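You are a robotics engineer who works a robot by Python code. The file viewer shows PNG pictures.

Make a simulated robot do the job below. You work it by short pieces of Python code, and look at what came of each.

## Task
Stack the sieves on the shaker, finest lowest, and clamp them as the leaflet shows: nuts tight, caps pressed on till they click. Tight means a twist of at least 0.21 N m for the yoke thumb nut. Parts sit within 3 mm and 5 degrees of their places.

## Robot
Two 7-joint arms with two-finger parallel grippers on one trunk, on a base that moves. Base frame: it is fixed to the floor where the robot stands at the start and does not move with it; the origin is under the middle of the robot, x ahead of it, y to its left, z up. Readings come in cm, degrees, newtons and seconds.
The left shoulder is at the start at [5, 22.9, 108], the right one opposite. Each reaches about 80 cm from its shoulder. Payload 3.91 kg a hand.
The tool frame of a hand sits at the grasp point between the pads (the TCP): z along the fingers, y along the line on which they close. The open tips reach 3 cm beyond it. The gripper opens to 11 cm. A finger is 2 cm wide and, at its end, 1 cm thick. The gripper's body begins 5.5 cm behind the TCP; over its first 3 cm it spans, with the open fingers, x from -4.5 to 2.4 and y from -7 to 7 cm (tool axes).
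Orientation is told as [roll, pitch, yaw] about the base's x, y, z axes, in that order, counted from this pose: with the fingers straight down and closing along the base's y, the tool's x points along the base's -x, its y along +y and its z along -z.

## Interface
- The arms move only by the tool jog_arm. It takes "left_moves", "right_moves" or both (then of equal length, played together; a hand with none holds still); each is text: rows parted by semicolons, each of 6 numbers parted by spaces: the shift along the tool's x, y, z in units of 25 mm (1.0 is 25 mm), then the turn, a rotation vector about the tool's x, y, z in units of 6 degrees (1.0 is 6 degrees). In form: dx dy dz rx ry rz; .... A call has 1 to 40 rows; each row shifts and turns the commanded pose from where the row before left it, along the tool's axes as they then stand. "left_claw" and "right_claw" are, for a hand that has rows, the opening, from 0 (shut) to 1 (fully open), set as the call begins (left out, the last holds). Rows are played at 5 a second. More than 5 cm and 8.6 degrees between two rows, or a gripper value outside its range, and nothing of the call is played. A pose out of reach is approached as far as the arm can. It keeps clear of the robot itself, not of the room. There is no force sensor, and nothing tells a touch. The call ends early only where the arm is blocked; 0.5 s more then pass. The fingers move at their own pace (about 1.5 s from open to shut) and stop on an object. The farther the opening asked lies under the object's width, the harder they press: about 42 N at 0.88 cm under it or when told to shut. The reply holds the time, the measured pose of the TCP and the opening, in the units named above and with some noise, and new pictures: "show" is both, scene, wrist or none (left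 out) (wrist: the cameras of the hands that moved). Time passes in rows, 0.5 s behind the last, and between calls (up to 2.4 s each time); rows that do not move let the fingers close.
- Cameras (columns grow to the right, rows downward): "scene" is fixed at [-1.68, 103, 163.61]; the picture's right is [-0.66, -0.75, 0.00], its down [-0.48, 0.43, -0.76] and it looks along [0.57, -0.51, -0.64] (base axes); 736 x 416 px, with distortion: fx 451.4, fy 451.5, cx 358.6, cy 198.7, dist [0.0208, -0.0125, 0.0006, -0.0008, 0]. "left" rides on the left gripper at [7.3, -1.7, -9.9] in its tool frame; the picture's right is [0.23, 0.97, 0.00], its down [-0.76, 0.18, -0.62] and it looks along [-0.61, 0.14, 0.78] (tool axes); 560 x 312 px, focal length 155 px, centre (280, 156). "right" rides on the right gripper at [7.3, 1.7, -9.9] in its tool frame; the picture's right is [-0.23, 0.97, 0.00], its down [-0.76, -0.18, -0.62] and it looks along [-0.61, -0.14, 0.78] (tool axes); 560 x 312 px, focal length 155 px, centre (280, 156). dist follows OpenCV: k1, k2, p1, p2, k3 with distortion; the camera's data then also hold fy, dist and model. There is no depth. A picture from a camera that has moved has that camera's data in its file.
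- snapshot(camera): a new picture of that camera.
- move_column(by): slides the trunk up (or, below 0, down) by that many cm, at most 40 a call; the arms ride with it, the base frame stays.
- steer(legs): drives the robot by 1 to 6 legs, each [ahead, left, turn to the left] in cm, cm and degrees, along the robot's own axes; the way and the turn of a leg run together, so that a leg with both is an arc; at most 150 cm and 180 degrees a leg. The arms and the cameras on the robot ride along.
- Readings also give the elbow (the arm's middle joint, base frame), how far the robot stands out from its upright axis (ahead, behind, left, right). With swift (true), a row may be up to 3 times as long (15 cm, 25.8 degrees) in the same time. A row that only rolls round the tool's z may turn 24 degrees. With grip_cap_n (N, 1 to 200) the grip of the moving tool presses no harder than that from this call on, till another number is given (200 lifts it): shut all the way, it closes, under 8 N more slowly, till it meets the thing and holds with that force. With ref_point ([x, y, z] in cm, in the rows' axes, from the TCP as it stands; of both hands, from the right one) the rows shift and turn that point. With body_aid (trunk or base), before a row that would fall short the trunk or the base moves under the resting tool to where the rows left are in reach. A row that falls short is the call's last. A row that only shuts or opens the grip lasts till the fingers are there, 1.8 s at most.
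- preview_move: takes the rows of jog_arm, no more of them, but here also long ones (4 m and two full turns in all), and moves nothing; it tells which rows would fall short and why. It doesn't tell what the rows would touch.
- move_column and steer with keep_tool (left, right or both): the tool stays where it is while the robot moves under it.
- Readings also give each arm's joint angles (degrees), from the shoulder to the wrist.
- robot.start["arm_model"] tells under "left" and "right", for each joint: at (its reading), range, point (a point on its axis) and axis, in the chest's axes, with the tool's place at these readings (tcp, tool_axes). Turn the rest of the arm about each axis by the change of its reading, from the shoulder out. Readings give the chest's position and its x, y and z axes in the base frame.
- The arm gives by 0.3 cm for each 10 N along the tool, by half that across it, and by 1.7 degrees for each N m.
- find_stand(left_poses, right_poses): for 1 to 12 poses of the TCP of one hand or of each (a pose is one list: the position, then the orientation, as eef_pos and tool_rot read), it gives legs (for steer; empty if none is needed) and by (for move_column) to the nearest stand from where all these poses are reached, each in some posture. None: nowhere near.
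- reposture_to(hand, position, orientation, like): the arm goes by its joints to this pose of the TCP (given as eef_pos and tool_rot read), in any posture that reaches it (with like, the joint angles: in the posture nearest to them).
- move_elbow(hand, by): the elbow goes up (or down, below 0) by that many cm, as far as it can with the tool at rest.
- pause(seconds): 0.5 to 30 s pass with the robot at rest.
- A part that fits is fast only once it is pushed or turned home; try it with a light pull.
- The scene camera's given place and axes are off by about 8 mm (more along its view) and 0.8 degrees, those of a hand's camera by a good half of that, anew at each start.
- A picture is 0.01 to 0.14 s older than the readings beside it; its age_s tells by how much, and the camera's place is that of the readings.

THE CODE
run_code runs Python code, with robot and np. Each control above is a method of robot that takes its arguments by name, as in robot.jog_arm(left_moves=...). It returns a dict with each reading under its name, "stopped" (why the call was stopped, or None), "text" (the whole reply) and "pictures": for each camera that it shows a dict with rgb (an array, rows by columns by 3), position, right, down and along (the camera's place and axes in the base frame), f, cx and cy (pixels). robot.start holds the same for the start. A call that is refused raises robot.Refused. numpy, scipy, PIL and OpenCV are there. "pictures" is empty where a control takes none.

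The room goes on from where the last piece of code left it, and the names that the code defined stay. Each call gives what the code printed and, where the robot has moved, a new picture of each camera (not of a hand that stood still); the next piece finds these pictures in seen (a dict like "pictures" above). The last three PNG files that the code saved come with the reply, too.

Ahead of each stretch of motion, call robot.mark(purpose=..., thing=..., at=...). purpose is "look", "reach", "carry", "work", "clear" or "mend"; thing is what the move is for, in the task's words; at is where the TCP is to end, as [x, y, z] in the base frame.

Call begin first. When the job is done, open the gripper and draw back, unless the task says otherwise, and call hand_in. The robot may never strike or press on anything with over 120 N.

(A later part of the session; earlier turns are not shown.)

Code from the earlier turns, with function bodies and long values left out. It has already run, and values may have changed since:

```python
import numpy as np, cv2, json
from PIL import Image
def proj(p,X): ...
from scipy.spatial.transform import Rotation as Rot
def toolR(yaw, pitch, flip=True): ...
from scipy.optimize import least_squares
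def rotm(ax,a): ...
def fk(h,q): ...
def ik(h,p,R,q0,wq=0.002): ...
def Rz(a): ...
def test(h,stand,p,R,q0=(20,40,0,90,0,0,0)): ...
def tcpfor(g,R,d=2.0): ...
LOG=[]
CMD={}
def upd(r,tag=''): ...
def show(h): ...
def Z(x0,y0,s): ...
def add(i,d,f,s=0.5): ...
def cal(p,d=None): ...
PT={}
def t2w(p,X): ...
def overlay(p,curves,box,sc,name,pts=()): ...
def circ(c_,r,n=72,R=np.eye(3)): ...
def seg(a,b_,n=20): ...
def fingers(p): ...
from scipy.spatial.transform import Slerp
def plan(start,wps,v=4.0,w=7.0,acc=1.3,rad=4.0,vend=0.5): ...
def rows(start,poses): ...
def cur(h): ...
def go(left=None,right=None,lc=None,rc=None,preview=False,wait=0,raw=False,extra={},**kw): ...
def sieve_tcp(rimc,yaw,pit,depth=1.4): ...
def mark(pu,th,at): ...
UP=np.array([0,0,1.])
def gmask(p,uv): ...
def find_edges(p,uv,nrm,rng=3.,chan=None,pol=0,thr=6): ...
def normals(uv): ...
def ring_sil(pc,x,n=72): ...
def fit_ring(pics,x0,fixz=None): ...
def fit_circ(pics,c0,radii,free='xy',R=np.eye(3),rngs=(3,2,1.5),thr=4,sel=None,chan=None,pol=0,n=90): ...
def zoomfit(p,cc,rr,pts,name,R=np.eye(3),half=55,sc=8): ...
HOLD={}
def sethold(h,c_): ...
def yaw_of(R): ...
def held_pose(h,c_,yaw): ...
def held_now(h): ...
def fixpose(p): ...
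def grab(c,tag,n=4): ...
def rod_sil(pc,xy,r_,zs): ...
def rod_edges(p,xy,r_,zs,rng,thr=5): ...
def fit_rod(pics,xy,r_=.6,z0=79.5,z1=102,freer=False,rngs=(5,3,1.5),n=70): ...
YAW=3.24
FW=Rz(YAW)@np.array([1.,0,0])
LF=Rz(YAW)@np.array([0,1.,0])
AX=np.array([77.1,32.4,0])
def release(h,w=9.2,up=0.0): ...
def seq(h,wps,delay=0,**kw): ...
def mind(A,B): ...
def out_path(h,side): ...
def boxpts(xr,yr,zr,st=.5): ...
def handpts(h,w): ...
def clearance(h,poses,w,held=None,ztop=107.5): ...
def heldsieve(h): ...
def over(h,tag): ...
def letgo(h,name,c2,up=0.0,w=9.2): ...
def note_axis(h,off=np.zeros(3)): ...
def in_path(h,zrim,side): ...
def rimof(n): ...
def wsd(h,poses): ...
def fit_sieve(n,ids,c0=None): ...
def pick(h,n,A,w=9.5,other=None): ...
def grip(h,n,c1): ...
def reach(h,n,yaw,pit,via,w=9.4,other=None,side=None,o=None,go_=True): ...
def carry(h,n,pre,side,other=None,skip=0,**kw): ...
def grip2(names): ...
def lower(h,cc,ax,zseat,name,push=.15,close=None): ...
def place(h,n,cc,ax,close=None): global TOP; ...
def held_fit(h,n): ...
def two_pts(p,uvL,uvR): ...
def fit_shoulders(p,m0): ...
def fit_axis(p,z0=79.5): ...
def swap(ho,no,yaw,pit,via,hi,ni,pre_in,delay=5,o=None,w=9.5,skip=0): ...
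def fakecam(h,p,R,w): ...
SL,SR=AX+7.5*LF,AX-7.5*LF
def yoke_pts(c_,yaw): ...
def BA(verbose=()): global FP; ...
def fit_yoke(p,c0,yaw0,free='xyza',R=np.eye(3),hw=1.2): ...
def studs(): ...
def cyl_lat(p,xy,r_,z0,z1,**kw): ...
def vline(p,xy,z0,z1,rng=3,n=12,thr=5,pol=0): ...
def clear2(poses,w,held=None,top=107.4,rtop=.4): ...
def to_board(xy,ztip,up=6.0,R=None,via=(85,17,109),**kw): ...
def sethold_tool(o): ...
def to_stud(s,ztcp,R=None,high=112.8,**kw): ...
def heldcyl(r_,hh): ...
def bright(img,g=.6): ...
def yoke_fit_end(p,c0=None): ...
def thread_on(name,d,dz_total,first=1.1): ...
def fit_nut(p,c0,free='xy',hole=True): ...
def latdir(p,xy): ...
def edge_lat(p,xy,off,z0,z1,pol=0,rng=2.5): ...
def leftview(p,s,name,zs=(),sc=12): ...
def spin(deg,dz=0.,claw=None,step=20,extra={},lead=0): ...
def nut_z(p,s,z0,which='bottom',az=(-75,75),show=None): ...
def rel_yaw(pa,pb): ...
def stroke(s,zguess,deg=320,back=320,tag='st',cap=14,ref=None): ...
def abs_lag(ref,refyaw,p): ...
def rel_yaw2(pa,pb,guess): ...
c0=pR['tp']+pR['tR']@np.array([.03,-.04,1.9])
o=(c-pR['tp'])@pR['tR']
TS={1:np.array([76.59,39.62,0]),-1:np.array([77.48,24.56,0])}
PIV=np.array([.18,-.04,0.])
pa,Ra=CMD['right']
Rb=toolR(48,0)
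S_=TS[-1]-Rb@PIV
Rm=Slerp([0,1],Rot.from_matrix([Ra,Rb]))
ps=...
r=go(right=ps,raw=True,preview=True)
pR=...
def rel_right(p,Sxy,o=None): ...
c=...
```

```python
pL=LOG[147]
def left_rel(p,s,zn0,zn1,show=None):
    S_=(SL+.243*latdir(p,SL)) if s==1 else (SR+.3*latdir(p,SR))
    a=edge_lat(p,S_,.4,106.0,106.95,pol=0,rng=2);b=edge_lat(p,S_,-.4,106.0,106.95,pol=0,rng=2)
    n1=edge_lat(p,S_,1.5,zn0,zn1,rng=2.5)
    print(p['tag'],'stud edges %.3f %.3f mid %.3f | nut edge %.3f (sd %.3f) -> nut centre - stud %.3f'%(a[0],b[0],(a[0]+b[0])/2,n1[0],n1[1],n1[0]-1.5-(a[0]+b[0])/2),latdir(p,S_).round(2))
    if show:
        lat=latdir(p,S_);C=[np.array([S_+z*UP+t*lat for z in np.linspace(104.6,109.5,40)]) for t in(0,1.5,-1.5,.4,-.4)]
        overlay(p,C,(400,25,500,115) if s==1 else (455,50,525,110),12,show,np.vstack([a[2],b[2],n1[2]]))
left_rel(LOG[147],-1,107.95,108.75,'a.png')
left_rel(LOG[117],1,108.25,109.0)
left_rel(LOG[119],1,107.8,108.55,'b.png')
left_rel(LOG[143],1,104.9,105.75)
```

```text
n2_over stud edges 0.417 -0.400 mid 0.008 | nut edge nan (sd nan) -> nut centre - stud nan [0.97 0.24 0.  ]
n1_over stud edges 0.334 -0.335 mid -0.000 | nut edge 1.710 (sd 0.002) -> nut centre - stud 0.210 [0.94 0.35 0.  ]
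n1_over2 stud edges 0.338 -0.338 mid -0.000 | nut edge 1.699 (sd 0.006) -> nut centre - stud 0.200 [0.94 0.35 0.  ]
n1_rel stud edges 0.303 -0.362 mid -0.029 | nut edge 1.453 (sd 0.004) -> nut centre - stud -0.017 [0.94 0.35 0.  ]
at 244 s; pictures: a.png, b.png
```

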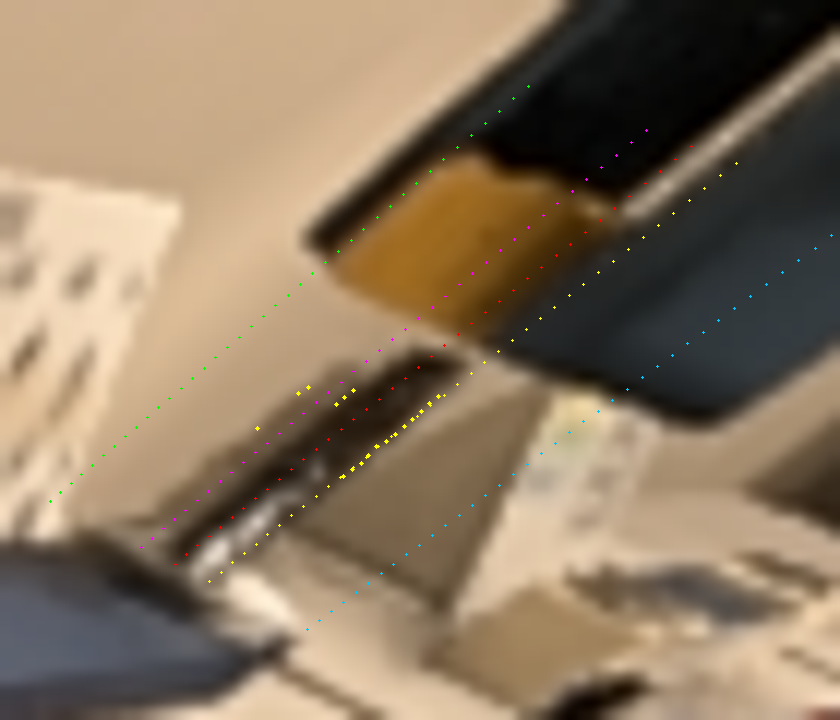

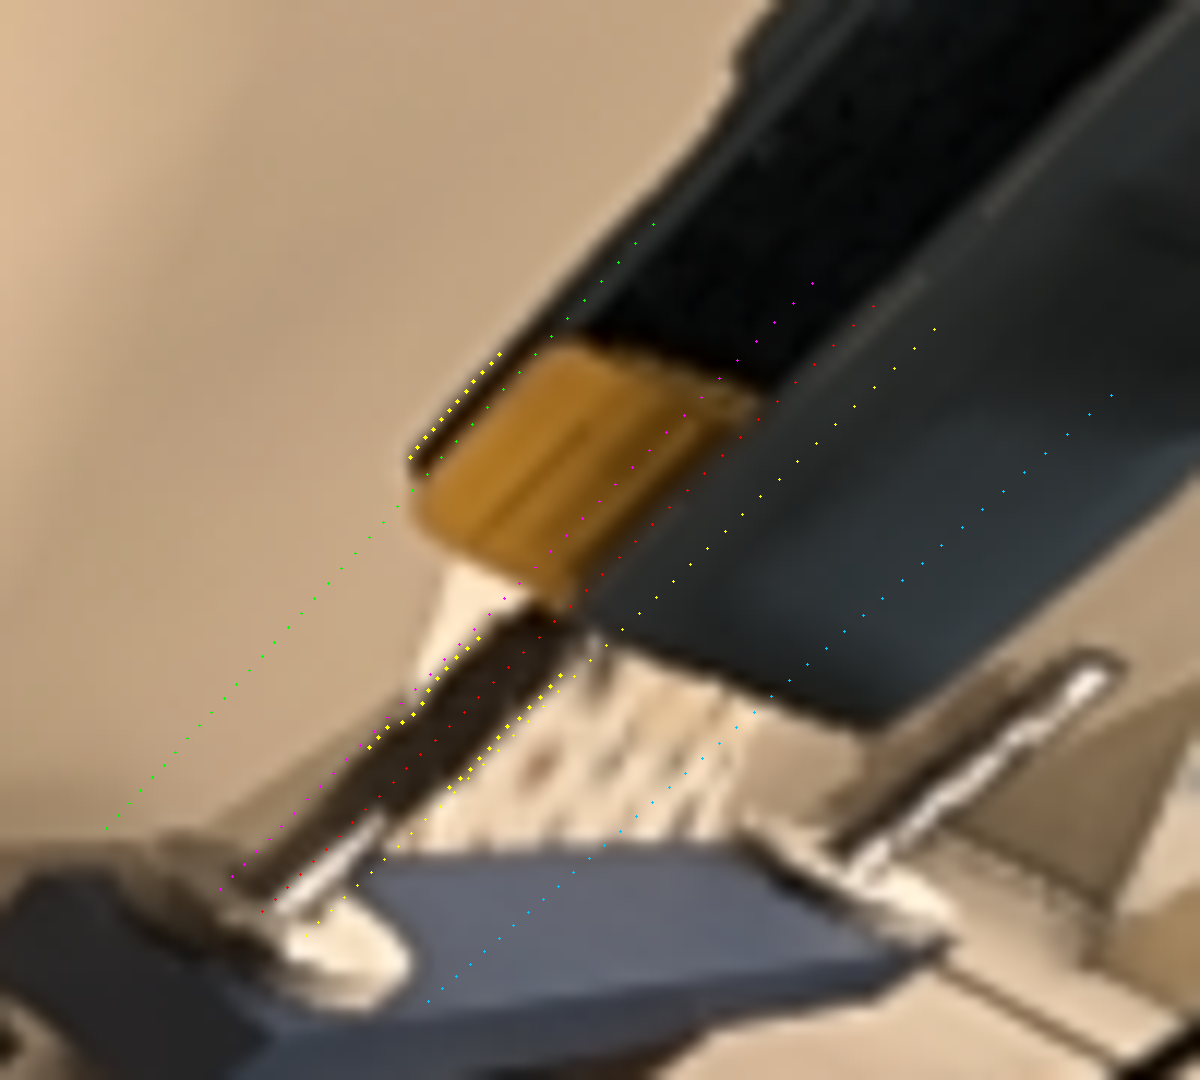

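```python
from scipy.ndimage import map_coordinates
def prof(p,S_,z0,z1,ts,chan):
    lat=latdir(p,S_);pc=cal(p);im=chan(p['rgb'].astype(float))
    out=[]
    for t in ts:
        uv=proj(pc,np.array([np.r_[S_[:2],z]+t*lat for z in np.linspace(z0,z1,9)]));out.append(map_coordinates(im,[uv[:,1],uv[:,0]],order=3).mean())
    return np.array(out)
def Sof(p,s): return (SL+.243*latdir(p,SL)) if s==1 else (SR+.3*latdir(p,SR))
ts=np.arange(.9,2.3,.02)
for i,s,z in((117,1,108.3),(119,1,107.85),(121,1,107.1),(123,1,105.55),(147,-1,108.0)):
    p=LOG[i];S_=Sof(p,s)
    g_=prof(p,S_,z,z+.6,ts,lambda x:x[...,0]);d=np.gradient(g_,ts);k=np.argmin(d[:45])
    kk=np.argmax(d)
    print(p['tag'],'nut edge %.2f'%ts[k],'finger edge %.2f'%ts[kk],g_[::5].round())
ts=np.arange(-.9,.9,.02)
for i,s in((119,1),(147,-1),(143,-1),(119,-1),(113,-1)):
    p=LOG[i];S_=Sof(p,s)
    g_=prof(p,S_,106.7,107.05,ts,lambda x:x.mean(-1));d=np.gradient(g_,ts)
    print(p['tag'],p['cam'],s,'edges %.2f %.2f'%(ts[np.argmin(d[:40])],ts[50+np.argmax(d[50:])]),g_[::5].round())
```

```text
n1_over nut edge 1.72 finger edge 1.90 [143. 144. 139. 162. 167. 169. 172. 170. 116.  48. 123. 197. 195. 193.]
n1_over2 nut edge 1.52 finger edge 1.70 [145. 168. 168. 168. 171. 165. 106.  42. 117. 197. 198. 195. 194. 193.]
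n1_on nut edge 1.54 finger edge 1.72 [146. 165. 172. 173. 177. 180. 143.  54.  90. 189. 205. 199. 198. 198.]
n1_on2 nut edge 1.52 finger edge 1.70 [157. 171. 174. 176. 179. 178. 131.  78. 136. 200. 202. 199. 198. 198.]
n2_over nut edge 1.52 finger edge 1.90 [154. 157. 157. 161. 165. 158. 114.  57.  31.  57. 133. 207. 226. 221.]
n1_over2 left 1 edges -0.32 0.34 [199. 206. 182. 159. 174. 178.  85.  35.  35.  33.  32.  27.  81. 190.
 230. 208. 175. 166.]
n2_over left -1 edges -0.38 0.22 [105. 108. 126. 146. 145. 106.  59.  41.  38.  28.  30.  64. 104. 114.
 119. 139. 154. 156.]
n1_rel left -1 edges -0.58 0.88 [37. 37. 37. 36. 36. 36. 37. 37. 37. 37. 38. 38. 36. 31. 30. 30. 27. 55.]
n1_over2 left -1 edges -0.12 0.28 [106. 104. 114. 136. 149. 127. 127. 196. 185. 106.  63.  64.  98. 120.
 112. 124. 127.  89.]
w2_free left -1 edges -0.38 0.22 [ 99. 103. 118. 135. 131.  94.  48.  30.  31.  28.  30.  64. 105. 111.
 111. 128. 143. 146.]
at 244 s; pictures: none, as the robot has not moved
```

```python
ok=thread_on('second thumb nut',[-.125,.065,0],2.85,first=1.0)
pR=grab('right','n2_on',4);pL=grab('left','n2_on',8)
leftview(pL,-1,'b.png',(104.35,104.65,105.23,107.3),sc=10)
overlay(pR,[],(220,90,340,200),7,'a.png')
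nut_z(pL,-1,105.25 if ok else 107.2,az=(-75,-5));nut_z(pL,-1,105.25 if ok else 107.2,az=(5,75))
```

```text
4 rows right [ 77.46  24.68 109.86] err [ 0.2   0.22 -0.04] [-0.3 -0.  -0.3] w 2.87 q [ 109.9   21.2  -89.3   91.9  108.8  -97.3 -152.5] el [67.94, -3.26, 124.41] cz 114.49
["right joints allow a turn about the tool's z of: [350.0, -20.0]"]
blocked by -0.13
4 rows right [ 77.38  24.76 108.49] err [0.12 0.3  0.44] [ 0.2 -0.3 -0.3] w 2.87 q [ 109.1   21.7  -90.8   93.3  107.9  -95.1 -152.2] el [67.99, -3.77, 124.05] cz 114.47
["right joints allow a turn about the tool's z of: [350.0, -20.0]"]
pic 148 right n2_on
pic 149 left n2_on
nut bottom z 105.058  sd 0.032 n 3
nut bottom z 105.216  sd 0.039 n 25
at 247 s; pictures: scene, right, b.png, a.png
```

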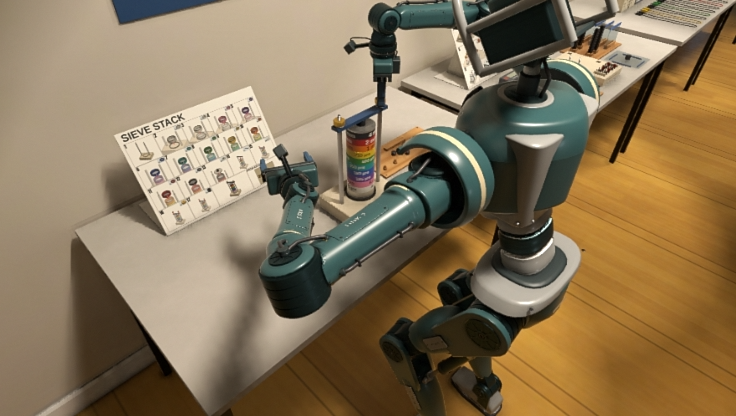

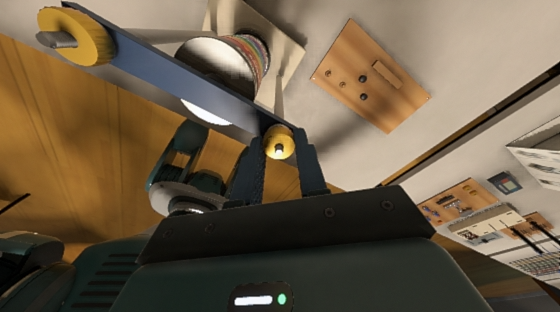

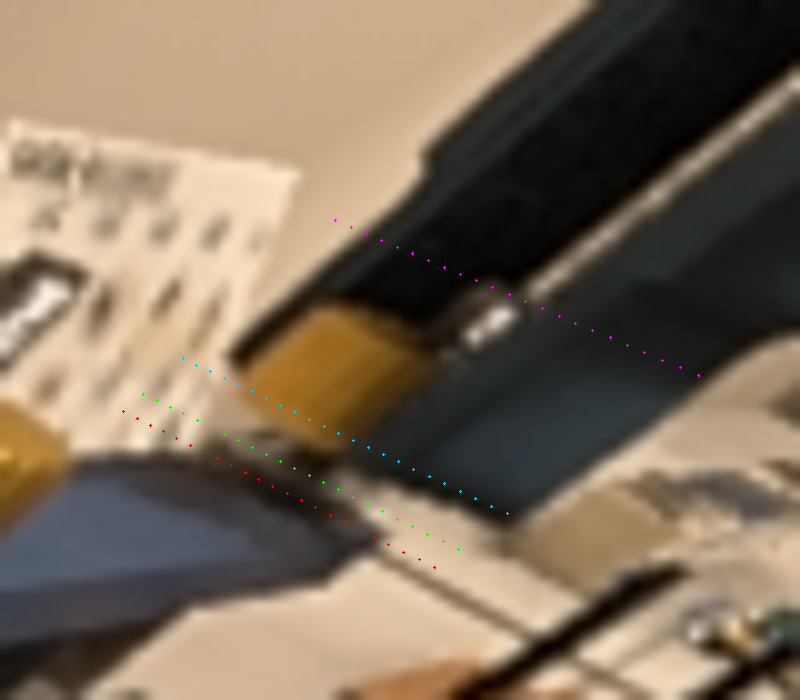

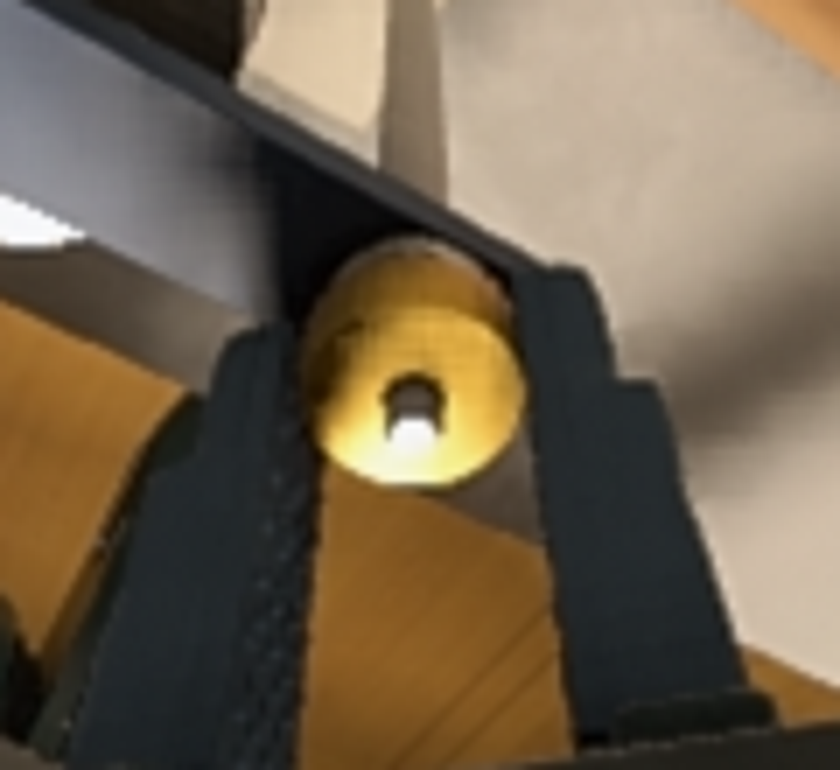

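```python
mark('work','second thumb nut',CMD['right'][0])
spin(310,step=24)
pR=grab('right','n2_t1',4);pL=grab('left','n2_t1',8);nut_z(pL,-1,105.1)
leftview(pL,-1,'b.png',(104.35,104.65,105.23,107.3),sc=10)
overlay(pR,[],(220,90,340,200),7,'a.png');
```

```text
16 rows [ 77.46  24.65 108.23] err [0.04 0.2  0.18] [-0.1  -0.01  0.1 ] w 2.86 q [ 134.2   14.  -124.    93.   133.8  -72.8  143.9] yaw 98.0 None
pic 150 right n2_t1
pic 151 left n2_t1
nut bottom z 105.106  sd 0.045 n 18
at 250 s; pictures: scene, right, b.png, a.png
```

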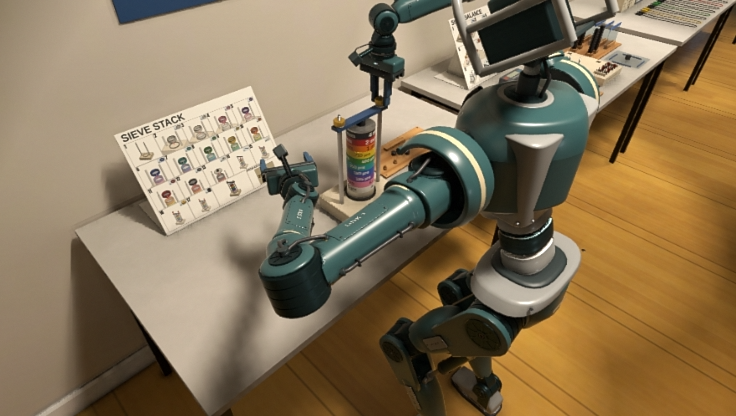

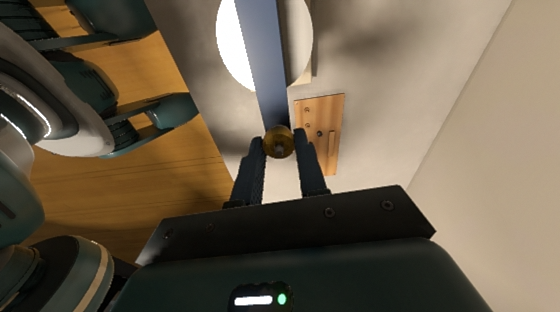

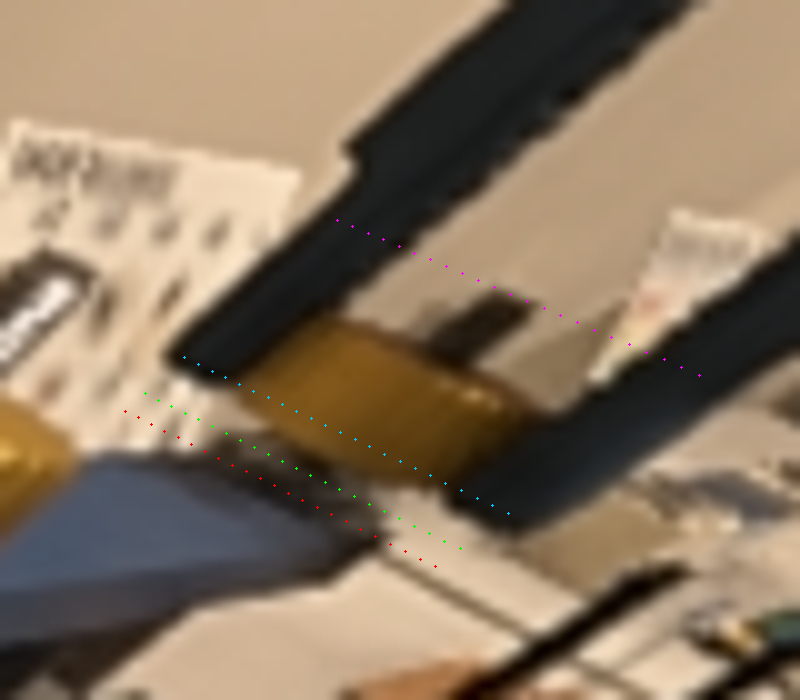

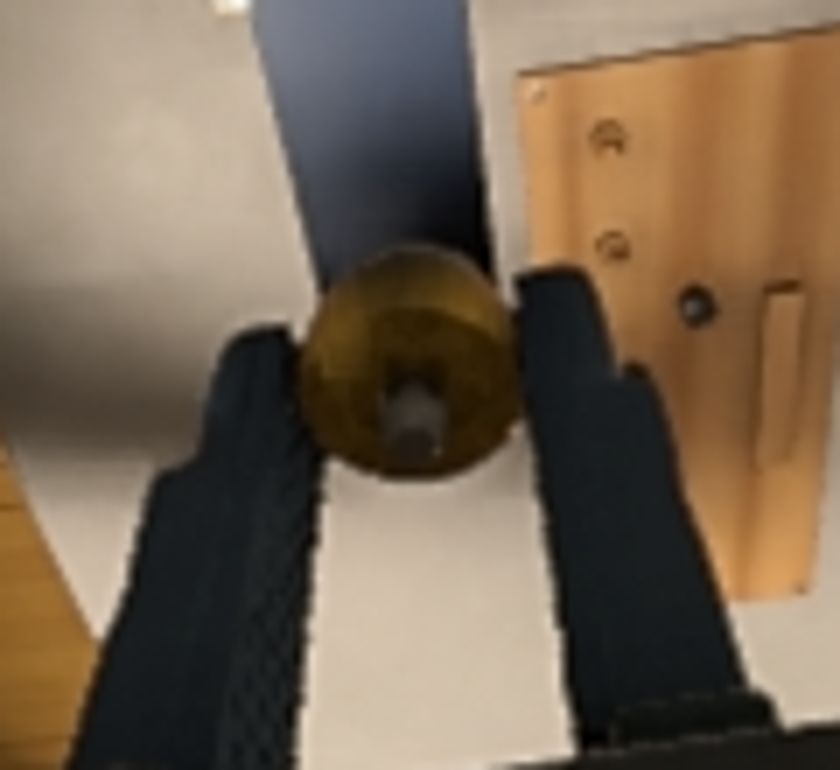

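```python
z,lag=stroke(-1,105.0,deg=310,back=310,tag='n2_t2');i2=len(LOG)-2
if 104.93<z<105.06:
    z,lag=stroke(-1,104.9,deg=310,back=310,tag='n2_t3',ref=LOG[i2]);print(z,lag)
```

```text
17 rows [ 77.36  24.57 107.99] err [ 0.1   0.11 -0.06] [-0.07 -0.07  0.1 ] w 3.77 q [ 105.2   21.7  -86.2   93.7  104.7  -98.4 -151.3] yaw 48.0 None
17 rows [ 77.58  24.57 107.87] err [ 0.16  0.12 -0.18] [-0.1  -0.01 -0.2 ] w 2.92 q [ 133.1   14.4 -123.2   93.3  132.5  -73.   145. ] yaw 98.0 None
pic 152 right n2_t2
pic 153 left n2_t2
nut bottom z 105.004  sd 0.034 n 20
17 rows [ 77.32  24.68 108.06] err [0.06 0.22 0.01] [-0.14 -0.01 -0.4 ] w 3.86 q [ 104.6   21.5  -85.3   93.5  104.2  -99.1 -150.7] yaw 48.0 None
17 rows [ 77.59  24.64 107.94] err [ 0.17  0.19 -0.11] [-0.23  0.17 -0.5 ] w 2.83 q [ 133.    14.5 -122.8   93.   132.5  -73.6  145.2] yaw 98.0 None
pic 154 right n2_t3
pic 155 left n2_t3
nut bottom z 105.012  sd 0.042 n 17
turn cw -0.025 +- 0.033 [ 0.01  0.01  0.03 -0.02 -0.13  0.06] 61
105.01244887080499 0.025424433071713534
at 268 s; pictures: scene, right, b.png
```

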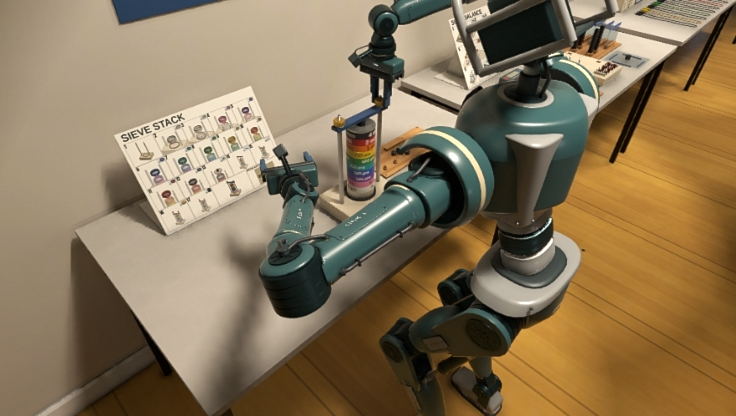

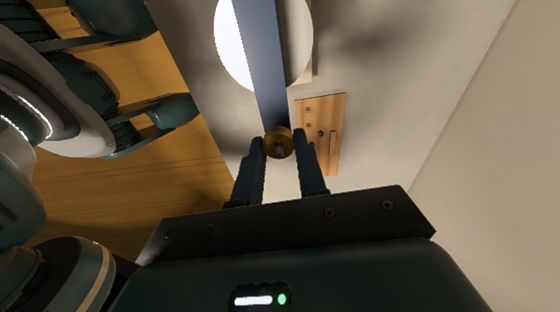

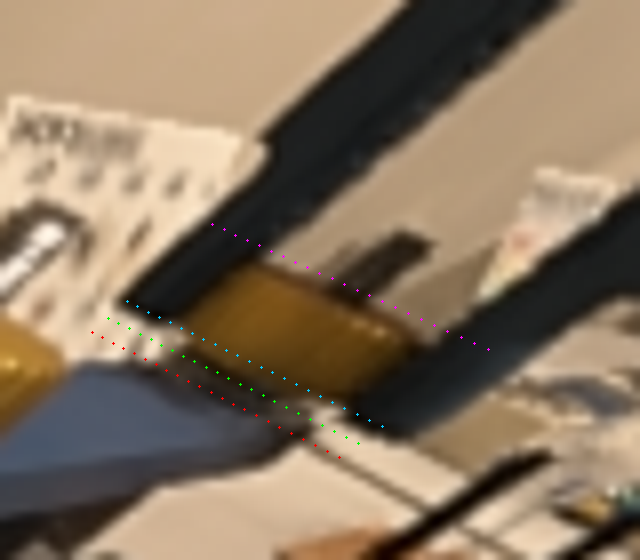

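```python
Ls=[p for p in LOG[117:] if p['cam']=='left' and p is not LOG[142]]
LP={k:np.mean([p[k] for p in Ls],0) for k in('position','right','down','along')}
def fixL(p):
    q=dict(p);q.update(LP);q.pop('mask',None);return q
for i in (149,151,153,155): 
    print(LOG[i]['tag'],(LOG[i]['position']-LP['position']).round(2),end=' ');nut_z(fixL(LOG[i]),-1,105.2-.1*(i-149)/2,az=(5,75))
for i in (123,125,127,130,132,134,136,138,140,143):
    if LOG[i]['cam']=='left': print(LOG[i]['tag'],end=' ');nut_z(fixL(LOG[i]),1,max(104.72,105.2-.04*(i-123)),az=(5,75))
ims=[np.array(Image.fromarray(LOG[i]['rgb'][72:112,458:500]).resize((42*10,400),Image.BICUBIC)) for i in(151,153,155)]
Image.fromarray(np.hstack(ims)).save('a.png')
```

```text
n2_on [-0.04 -0.    0.02] nut bottom z 105.182  sd 0.035 n 25
n2_t1 [-0.01  0.03 -0.01] nut bottom z 105.124  sd 0.057 n 21
n2_t2 [ 0.03 -0.   -0.03] nut bottom z 105.049  sd 0.038 n 25
n2_t3 [-0.01 -0.08  0.1 ] nut bottom z 104.886  sd 0.044 n 16
n1_on2 nut bottom z 105.228  sd 0.032 n 25
n1_t1 nut bottom z 105.176  sd 0.044 n 18
n1_t2 nut bottom z 105.121  sd 0.052 n 25
st nut bottom z 105.050  sd 0.031 n 25
st nut bottom z 104.949  sd 0.043 n 25
st nut bottom z 104.810  sd 0.030 n 25
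st nut bottom z 104.755  sd 0.019 n 25
tight1 nut bottom z 104.751  sd 0.010 n 25
tight2 nut bottom z 104.764  sd 0.020 n 25
n1_rel nut bottom z 104.752  sd 0.015 n 25
at 268 s; pictures: a.png
```

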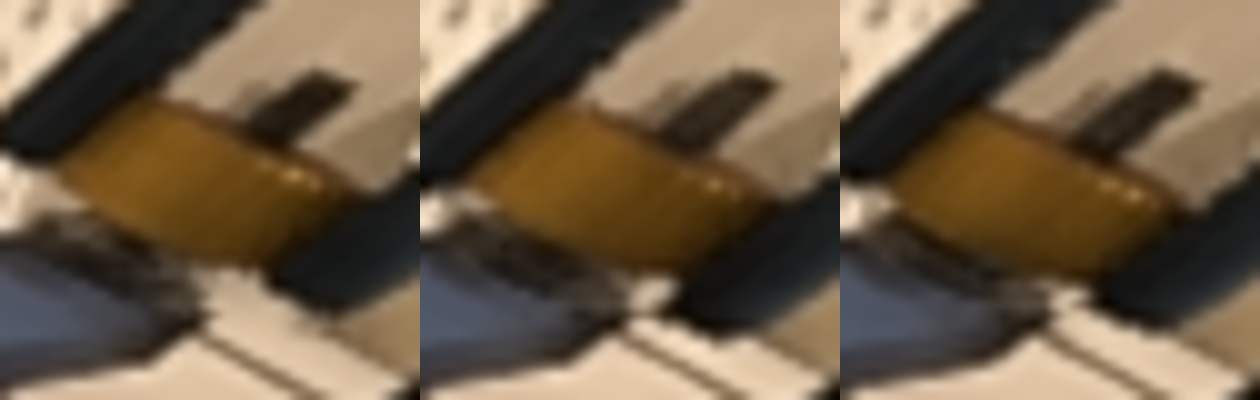

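```python
_nut_z=nut_z
def nut_z(p,s,z0,**kw): 
    kw.setdefault('az',(5,75));return _nut_z(fixL(p),s,z0,**kw)
REF=LOG[154];y0=98
z,lag=stroke(-1,104.8,deg=310,back=310,tag='n2_t4',ref=REF);print(z,lag)
if lag<.2:
    REF=LOG[-2]
    z,lag=stroke(-1,104.75,deg=230,back=230,tag='n2_t5',ref=REF);print(z,lag)
```

```text
17 rows [ 77.18  24.63 107.94] err [-0.08  0.17 -0.11] [-0.07 -0.07 -0.4 ] w 3.82 q [ 104.2   21.6  -85.2   93.8  103.8  -99.  -150.5] yaw 48.0 None
17 rows [ 77.6   24.65 107.97] err [ 0.18  0.2  -0.08] [-0.42  0.14 -0.5 ] w 2.9 q [ 132.3   14.8 -122.    93.1  131.4  -74.1  145.9] yaw 98.0 None
pic 156 right n2_t4
pic 157 left n2_t4
nut bottom z 104.776  sd 0.056 n 21
turn cw 0.002 +- 0.033 [-0.06 -0.06 -0.   -0.03  0.03 -0.08] 61
104.7755259103648 -0.0020294796159089114
14 rows [ 77.25  24.91 108.01] err [ 0.07  0.22 -0.04] [-0.14 -0.03 -0.2 ] w 3.85 q [109.2  21.5 -91.7  93.9 108.  -94.2 -71.8] yaw -32.0 None
14 rows [ 77.5   24.79 107.97] err [ 0.08  0.34 -0.08] [-0.18 -0.13 -0.3 ] w 2.95 q [ 132.3   15.  -121.7   93.3  131.2  -74.   146. ] yaw 98.0 None
pic 158 right n2_t5
pic 159 left n2_t5
nut bottom z 104.704  sd 0.040 n 17
turn cw 0.139 +- 0.042 [ 0.   -0.01 -0.14  0.02  0.26  0.06] 63
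104.70403087226553 -0.13906554945652697
at 285 s; pictures: scene, b.png
```

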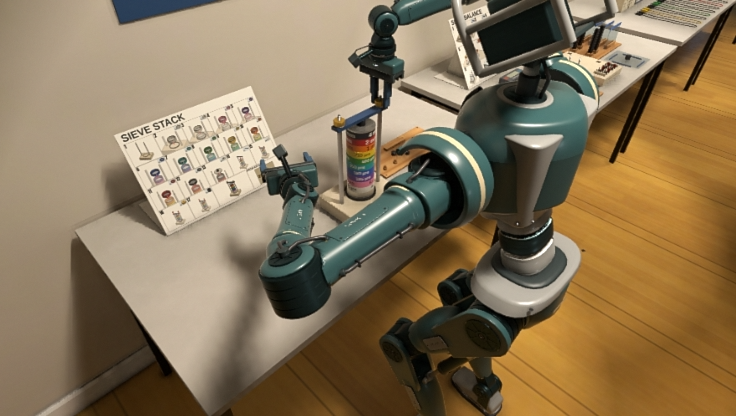

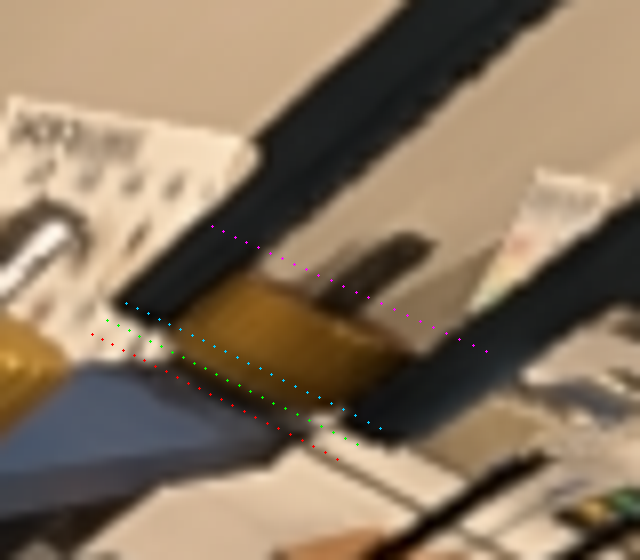

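```python
for a,b in((133,131),(133,135),(133,129),(156,152),(156,154),(156,158),(154,158),(152,158)):
    print(a,b,end=' ');rel_yaw(LOG[a],LOG[b])
ims=[np.array(Image.fromarray(LOG[i]['rgb'][72:112,458:500]).resize((42*10,400),Image.BICUBIC)) for i in(155,157,159)]
ims2=[np.array(Image.fromarray(bright(LOG[i]['rgb'])[120:165,256:303] if False else (255*(LOG[i]['rgb'][120:165,256:303]/255.)**.55).astype(np.uint8)).resize((420,400),Image.BICUBIC)) for i in(154,156,158)]
Image.fromarray(np.vstack([np.hstack(ims),np.hstack(ims2)])).save('a.png')
```

```text
133 131 turn cw 0.004 +- 0.008 [ 0.01  0.08 -0.    0.01  0.02 -0.03] 149
133 135 turn cw -0.202 +- 0.008 [-0.16 -0.04  0.2   0.01 -0.07  0.02] 149
133 129 turn cw 0.117 +- 0.009 [-0.19  0.16 -0.12  0.03  0.01 -0.05] 149
156 152 turn cw -0.212 +- 0.054 [ 0.03  0.05  0.21  0.04  0.09 -0.07] 63
156 154 turn cw 0.053 +- 0.032 [ 0.17  0.04 -0.05 -0.01  0.06  0.22] 63
156 158 turn cw 0.139 +- 0.042 [ 0.   -0.01 -0.14  0.02  0.26  0.06] 63
154 158 turn cw -0.216 +- 0.048 [-0.01 -0.02  0.22  0.02  0.09 -0.06] 62
152 158 turn cw 0.012 +- 0.028 [ 0.01 -0.03 -0.01 -0.01  0.02 -0.03] 61
at 285 s; pictures: a.png
```

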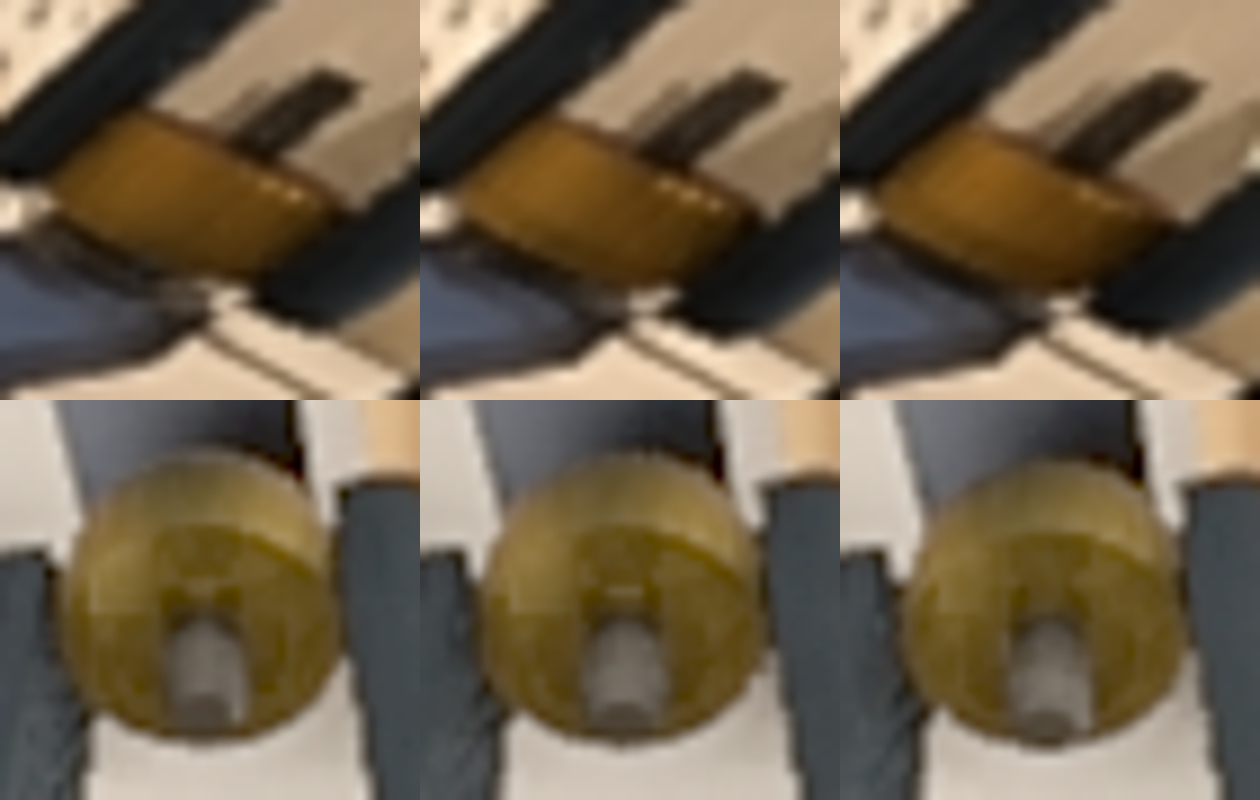

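```python
from scipy.ndimage import gaussian_filter
def depth_pts(p):
    pc=cal(p);H_,W_=p['rgb'].shape[:2];v,u=np.mgrid[0:H_,0:W_]
    d=pc['along']+((u-pc['cx'])/pc['f'])[...,None]*pc['right']+((v-pc['cy'])/pc['f'])[...,None]*pc['down'];o=pc['position']
    def hit(z):
        t=(z-o[2])/np.minimum(d[...,2],-1e-3);return o+t[...,None]*d
    X=hit(0.);lab=np.zeros((H_,W_),int)
    T=hit(73.7);f0,f1=PT['tFL'],PT['tFR'];n=np.array([f0[1]-f1[1],f1[0]-f0[0]]);n/=np.linalg.norm(n)
    s=(T[...,:2]-f0[:2])@n;m=s>-1.5;X[m]=T[m];lab[m]=1
    m=s>58;t=(58-(o[:2]-f0[:2])@n)/np.maximum(d[...,:2]@n,1e-3);X[m]=(o+t[...,None]*d)[m];lab[m]=2
    T=hit(101.5);m=np.linalg.norm(T[...,:2]-AX[:2],axis=-1)<5.2;X[m]=T[m];lab[m]=3
    T=hit(104.35);Y=(T-AX)@Rz(YAW);m=(abs(Y[...,0])<1.7)&(abs(Y[...,1])<9.4);X[m]=T[m];lab[m]=4
    return X,lab
def turn_dense(pa,pb,guess=0,show=None):
    pc=cal(pa);X,lab=depth_pts(pa)
    if 'mask' not in pa: gmask(pa,np.zeros((1,2)))
    ga,gb=[gaussian_filter(np.log(p['rgb'].astype(float).mean(-1)+8),1.0) for p in(pa,pb)]
    ga,gb=ga-gaussian_filter(ga,6),gb-gaussian_filter(gb,6)
    m=np.ones(ga.shape,bool);m[cv2.dilate(pa['mask'],np.ones((21,21),np.uint8))>0]=False;m[112:,225:335]=False;m[:4]=m[-4:]=False;m[:,:4]=m[:,-4:]=False
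    m[:,:205]&=(lab[:,:205]==1)
    gy,gx=np.gradient(ga);m&=np.hypot(gx,gy)>.006
    P=X[m];I=ga[m]
    def cam(y):
        Q=Rot.from_rotvec(np.radians(y[:3])).as_matrix();q=dict(pc)
        for a in('right','down','along'): q[a]=Q@pc[a]
        q['position']=pa['tp']+Q@(pc['position']-pa['tp'])+y[3:];return q
    y=np.array([0,0,-guess,0,0,0.]);uv=proj(cam(y),P);ok=(uv[:,0]>5)&(uv[:,0]<554)&(uv[:,1]>5)&(uv[:,1]<305)&gmask(pb,uv);P,I=P[ok],I[ok]
    def f(y):
        uv=proj(cam(y),P);return np.r_[(map_coordinates(gb,[uv[:,1],uv[:,0]],order=3,mode='nearest')-I)/.004,y[:2]/.05,y[3:]/.03]
    r=least_squares(f,y,loss='soft_l1',diff_step=None,x_scale=.1);print('dense turn cw %.3f'%-r.x[2],r.x.round(2),len(P),np.median(abs(r.fun)).round(2))
    if show:
        im=pa['rgb'].copy();im[m]=np.array([[255,0,0],[0,255,0],[0,0,255],[255,255,0],[255,0,255]])[lab[m]];Image.fromarray(im).resize((1120,624)).save(show)
    return -r.x[2]
for a,b in((156,152),(156,154),(156,158),(154,158),(152,158),(156,150)):
    print(a,b,end=' ');turn_dense(LOG[a],LOG[b],show='a.png')
```

```text
156 152 dense turn cw -0.049 [ 0.35 -0.    0.05  0.    0.    0.01] 18060 0.99
156 154 dense turn cw 0.106 [ 0.23  0.15 -0.11  0.    0.01  0.1 ] 18060 1.15
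156 158 dense turn cw 0.032 [ 0.28 -0.2  -0.03 -0.02  0.11  0.06] 18060 1.19
154 158 dense turn cw -0.079 [ 0.06 -0.34  0.08 -0.02  0.09 -0.05] 18132 1.32
152 158 dense turn cw 0.083 [-0.06 -0.2  -0.08 -0.02  0.09  0.05] 18153 1.19
156 150 dense turn cw -0.364 [ 0.37 -0.15  0.36 -0.01  0.06  0.42] 18060 1.79
at 285 s; pictures: a.png
```

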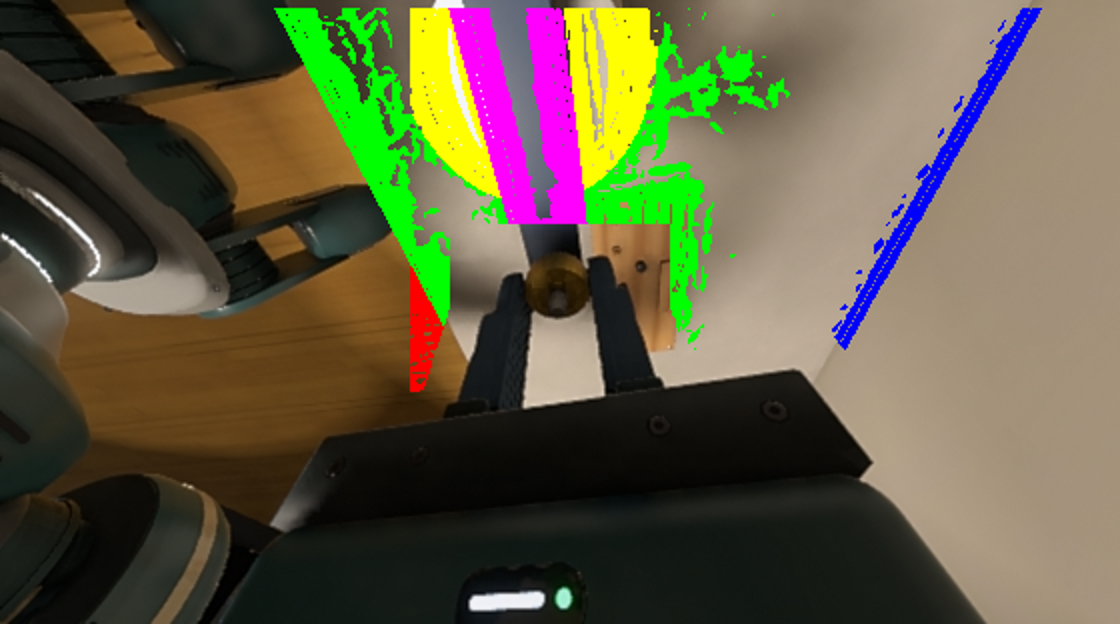

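```python
REFS=[LOG[152],LOG[154],LOG[156]]
def lag2(p):
    dc=(98-yaw_of(CMD['right'][1])+180)%360-180
    return dc-np.mean([turn_dense(r_,p,dc) for r_ in REFS])
for k in range(3):
    spin(6,claw=0 if k==0 else None,lead=1 if k==0 else 0,step=3,extra=dict(grip_cap_n=35) if k==0 else {})
    pR=grab('right','n2_tight',4);lg=lag2(pR);print('LAG',round(lg,2))
    if lg>.3: break
pL=grab('left','n2_tight',8);nut_z(pL,-1,104.7);leftview(fixL(pL),-1,'b.png',(104.35,104.65,105.95,107.3),sc=10);
```

```text
3 rows [ 77.49  24.78 107.97] err [ 0.09  0.33 -0.08] [-0.1 -0.1 -0.1] w 2.86 q [ 132.9   14.6 -122.4   93.3  132.   -73.5  151.4] yaw 92.0 None
pic 160 right n2_tight
dense turn cw 5.747 [-0.03 -0.19 -5.75 -0.06  0.09 -0.04] 17858 3.92
dense turn cw 5.555 [ 0.08 -0.34 -5.55 -0.06  0.1  -0.14] 17872 3.67
dense turn cw 5.665 [ 0.34 -0.21 -5.67 -0.05  0.1  -0.02] 17790 3.94
LAG 0.34
pic 161 left n2_tight
nut bottom z 104.705  sd 0.044 n 18
at 286 s; pictures: scene, right, b.png
```

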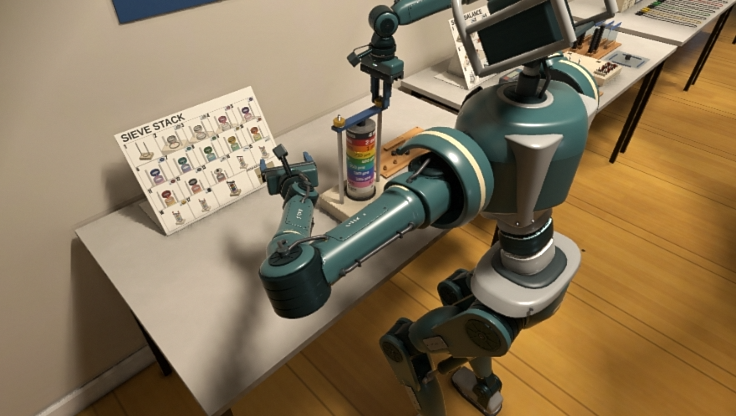

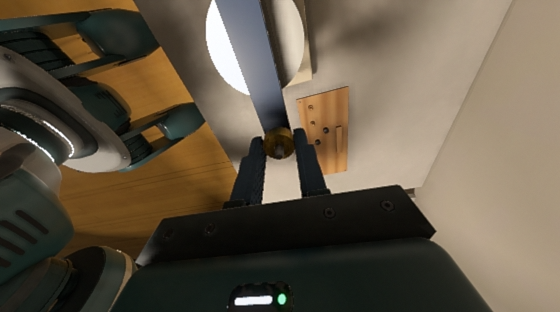

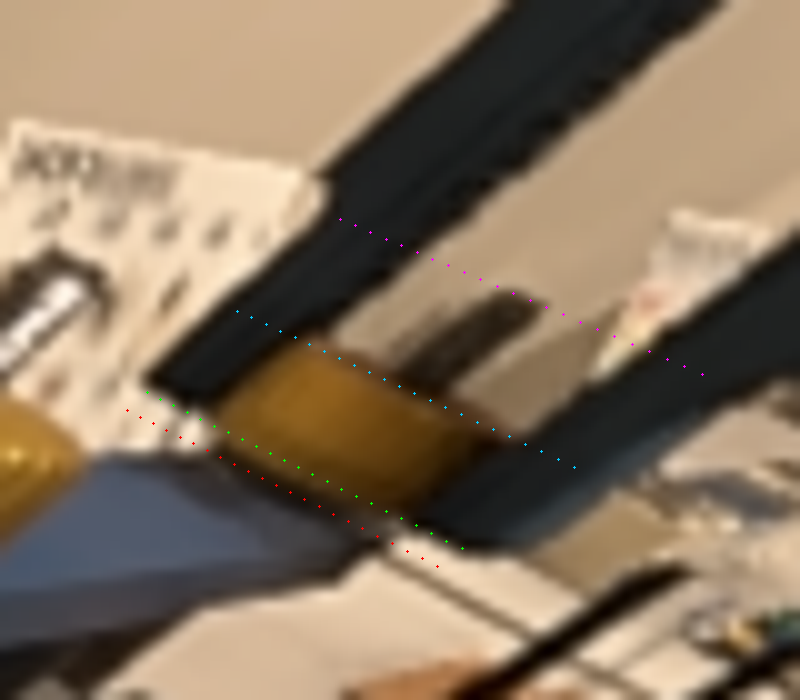

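```python
spin(4,step=2)
pR=grab('right','n2_tight2',6);lg=lag2(pR);print('LAG',round(lg,2))
print('vs last', 4-turn_dense(LOG[160],pR,4))
print('sparse',[round(abs_lag(r_,98,pR),2) for r_ in REFS])
```

```text
2 rows [ 77.51  24.78 107.89] err [ 0.12  0.34 -0.16] [-0.21 -0.19 -0.1 ] w 2.76 q [ 133.4   14.3 -123.    93.3  132.5  -73.1  155. ] yaw 88.0 None
pic 162 right n2_tight2
dense turn cw 9.903 [ 0.06 -0.26 -9.9  -0.03  0.04  0.05] 17326 5.54
dense turn cw 9.755 [ 0.19 -0.41 -9.75 -0.04  0.02 -0.07] 17325 5.34
dense turn cw 9.853 [ 0.42 -0.3  -9.85 -0.02  0.02  0.07] 17272 5.52
LAG 0.16
dense turn cw 4.110 [-0.02 -0.02 -4.11 -0.01 -0.04 -0.05] 18935 3.2
vs last -0.10968747123273115
   turn cw 10.312 [  0.02   0.02 -10.31   0.41   0.11   0.15] 43
   turn cw 9.836 [-0.03 -0.48 -9.84  0.02  0.19 -0.05] 47
   turn cw 9.843 [ 0.05  0.01 -9.84  0.55  0.11 -0.  ] 48
sparse [np.float64(-0.31), np.float64(0.16), np.float64(0.16)]
at 287 s; pictures: scene, right
```

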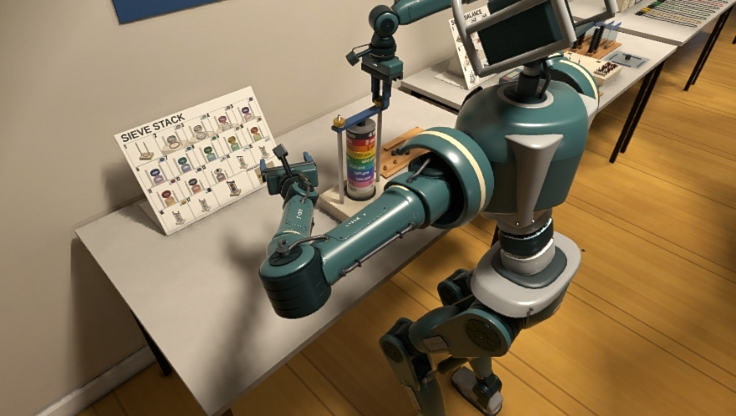

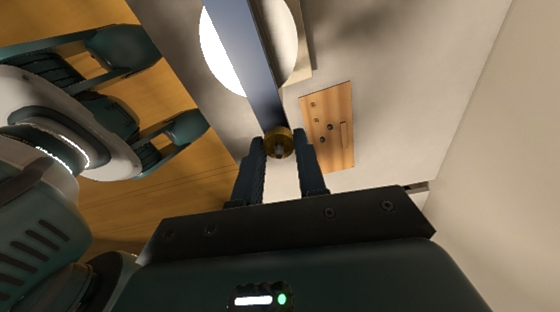

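```python
for i,dc in((131,0),(135,0),(137,4),(139,7)):
    print(LOG[i]['tag'],'lag',round(dc-turn_dense(LOG[133],LOG[i],dc),2),'reading lag',round(yaw_of(LOG[i]['raw']['tR'])-(98-dc),2),'w',LOG[i]['w'])
for i,dc in((150,0),(152,0),(154,0),(156,0),(158,0),(160,6),(162,10)):
    print(LOG[i]['tag'],'reading lag',round(yaw_of(LOG[i]['raw']['tR'])-(98-dc),2),round(yaw_of(LOG[i]['tR'])-(98-dc),2),'w',LOG[i]['w'])
```

```text
dense turn cw -0.002 [ 0.08  0.13  0.    0.02 -0.01 -0.  ] 23492 0.72
st lag 0.0 reading lag -0.2 w 2.84
dense turn cw -0.227 [-0.24 -0.06  0.23 -0.01 -0.05  0.04] 23492 0.9
st lag 0.23 reading lag -0.1 w 2.88
dense turn cw 3.391 [-0.1   0.24 -3.39  0.18 -0.05  0.03] 20091 2.16
tight1 lag 0.61 reading lag 0.3 w 2.8
dense turn cw 6.273 [-0.05  0.54 -6.27  0.41 -0.1   0.06] 17828 2.63
tight2 lag 0.73 reading lag 0.4 w 2.8
n2_t1 reading lag 0.1 0.06 w 2.86
n2_t2 reading lag -0.2 -0.21 w 2.92
n2_t3 reading lag -0.5 -0.48 w 2.83
n2_t4 reading lag -0.5 -0.48 w 2.9
n2_t5 reading lag -0.3 -0.33 w 2.95
n2_tight reading lag -0.1 -0.06 w 2.86
n2_tight2 reading lag -0.1 -0.08 w 2.76
at 287 s; pictures: none, as the robot has not moved
```

```python
spin(-130,claw=3.8,lead=1,step=24)
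spin(120,claw=0,lead=1,step=14,extra=dict(grip_cap_n=35))
pR=grab('right','n2_t6',6);lg=lag2(pR);print('LAG',round(lg,2))
pL=grab('left','n2_t6',8);nut_z(pL,-1,104.7);leftview(fixL(pL),-1,'b.png',(104.35,104.65,105.95,107.3),sc=10);
```

```text
9 rows [ 77.46  25.06 108.04] err [-0.01  0.29 -0.01] [-0.1 -0.2  0.1] w 3.81 q [ 118.3   19.9 -103.2   93.   116.   -86.3   34.2] yaw -142.0 None
11 rows [ 77.46  24.76 107.99] err [ 0.04  0.31 -0.06] [ 0.01 -0.1   0.6 ] w 2.9 q [ 131.3   15.5 -120.4   93.3  130.   -74.6  145.9] yaw 98.0 None
pic 163 right n2_t6
dense turn cw -0.000 [ 0.  0.  0. -0.  0.  0.] 18144 6.34
dense turn cw -0.000 [ 0. -0.  0. -0.  0.  0.] 18140 7.02
dense turn cw -0.000 [ 0.  0.  0. -0.  0.  0.] 18072 6.73
LAG 0.0
pic 164 left n2_t6
nut bottom z 104.663  sd 0.043 n 18
at 292 s; pictures: scene, right, b.png
```

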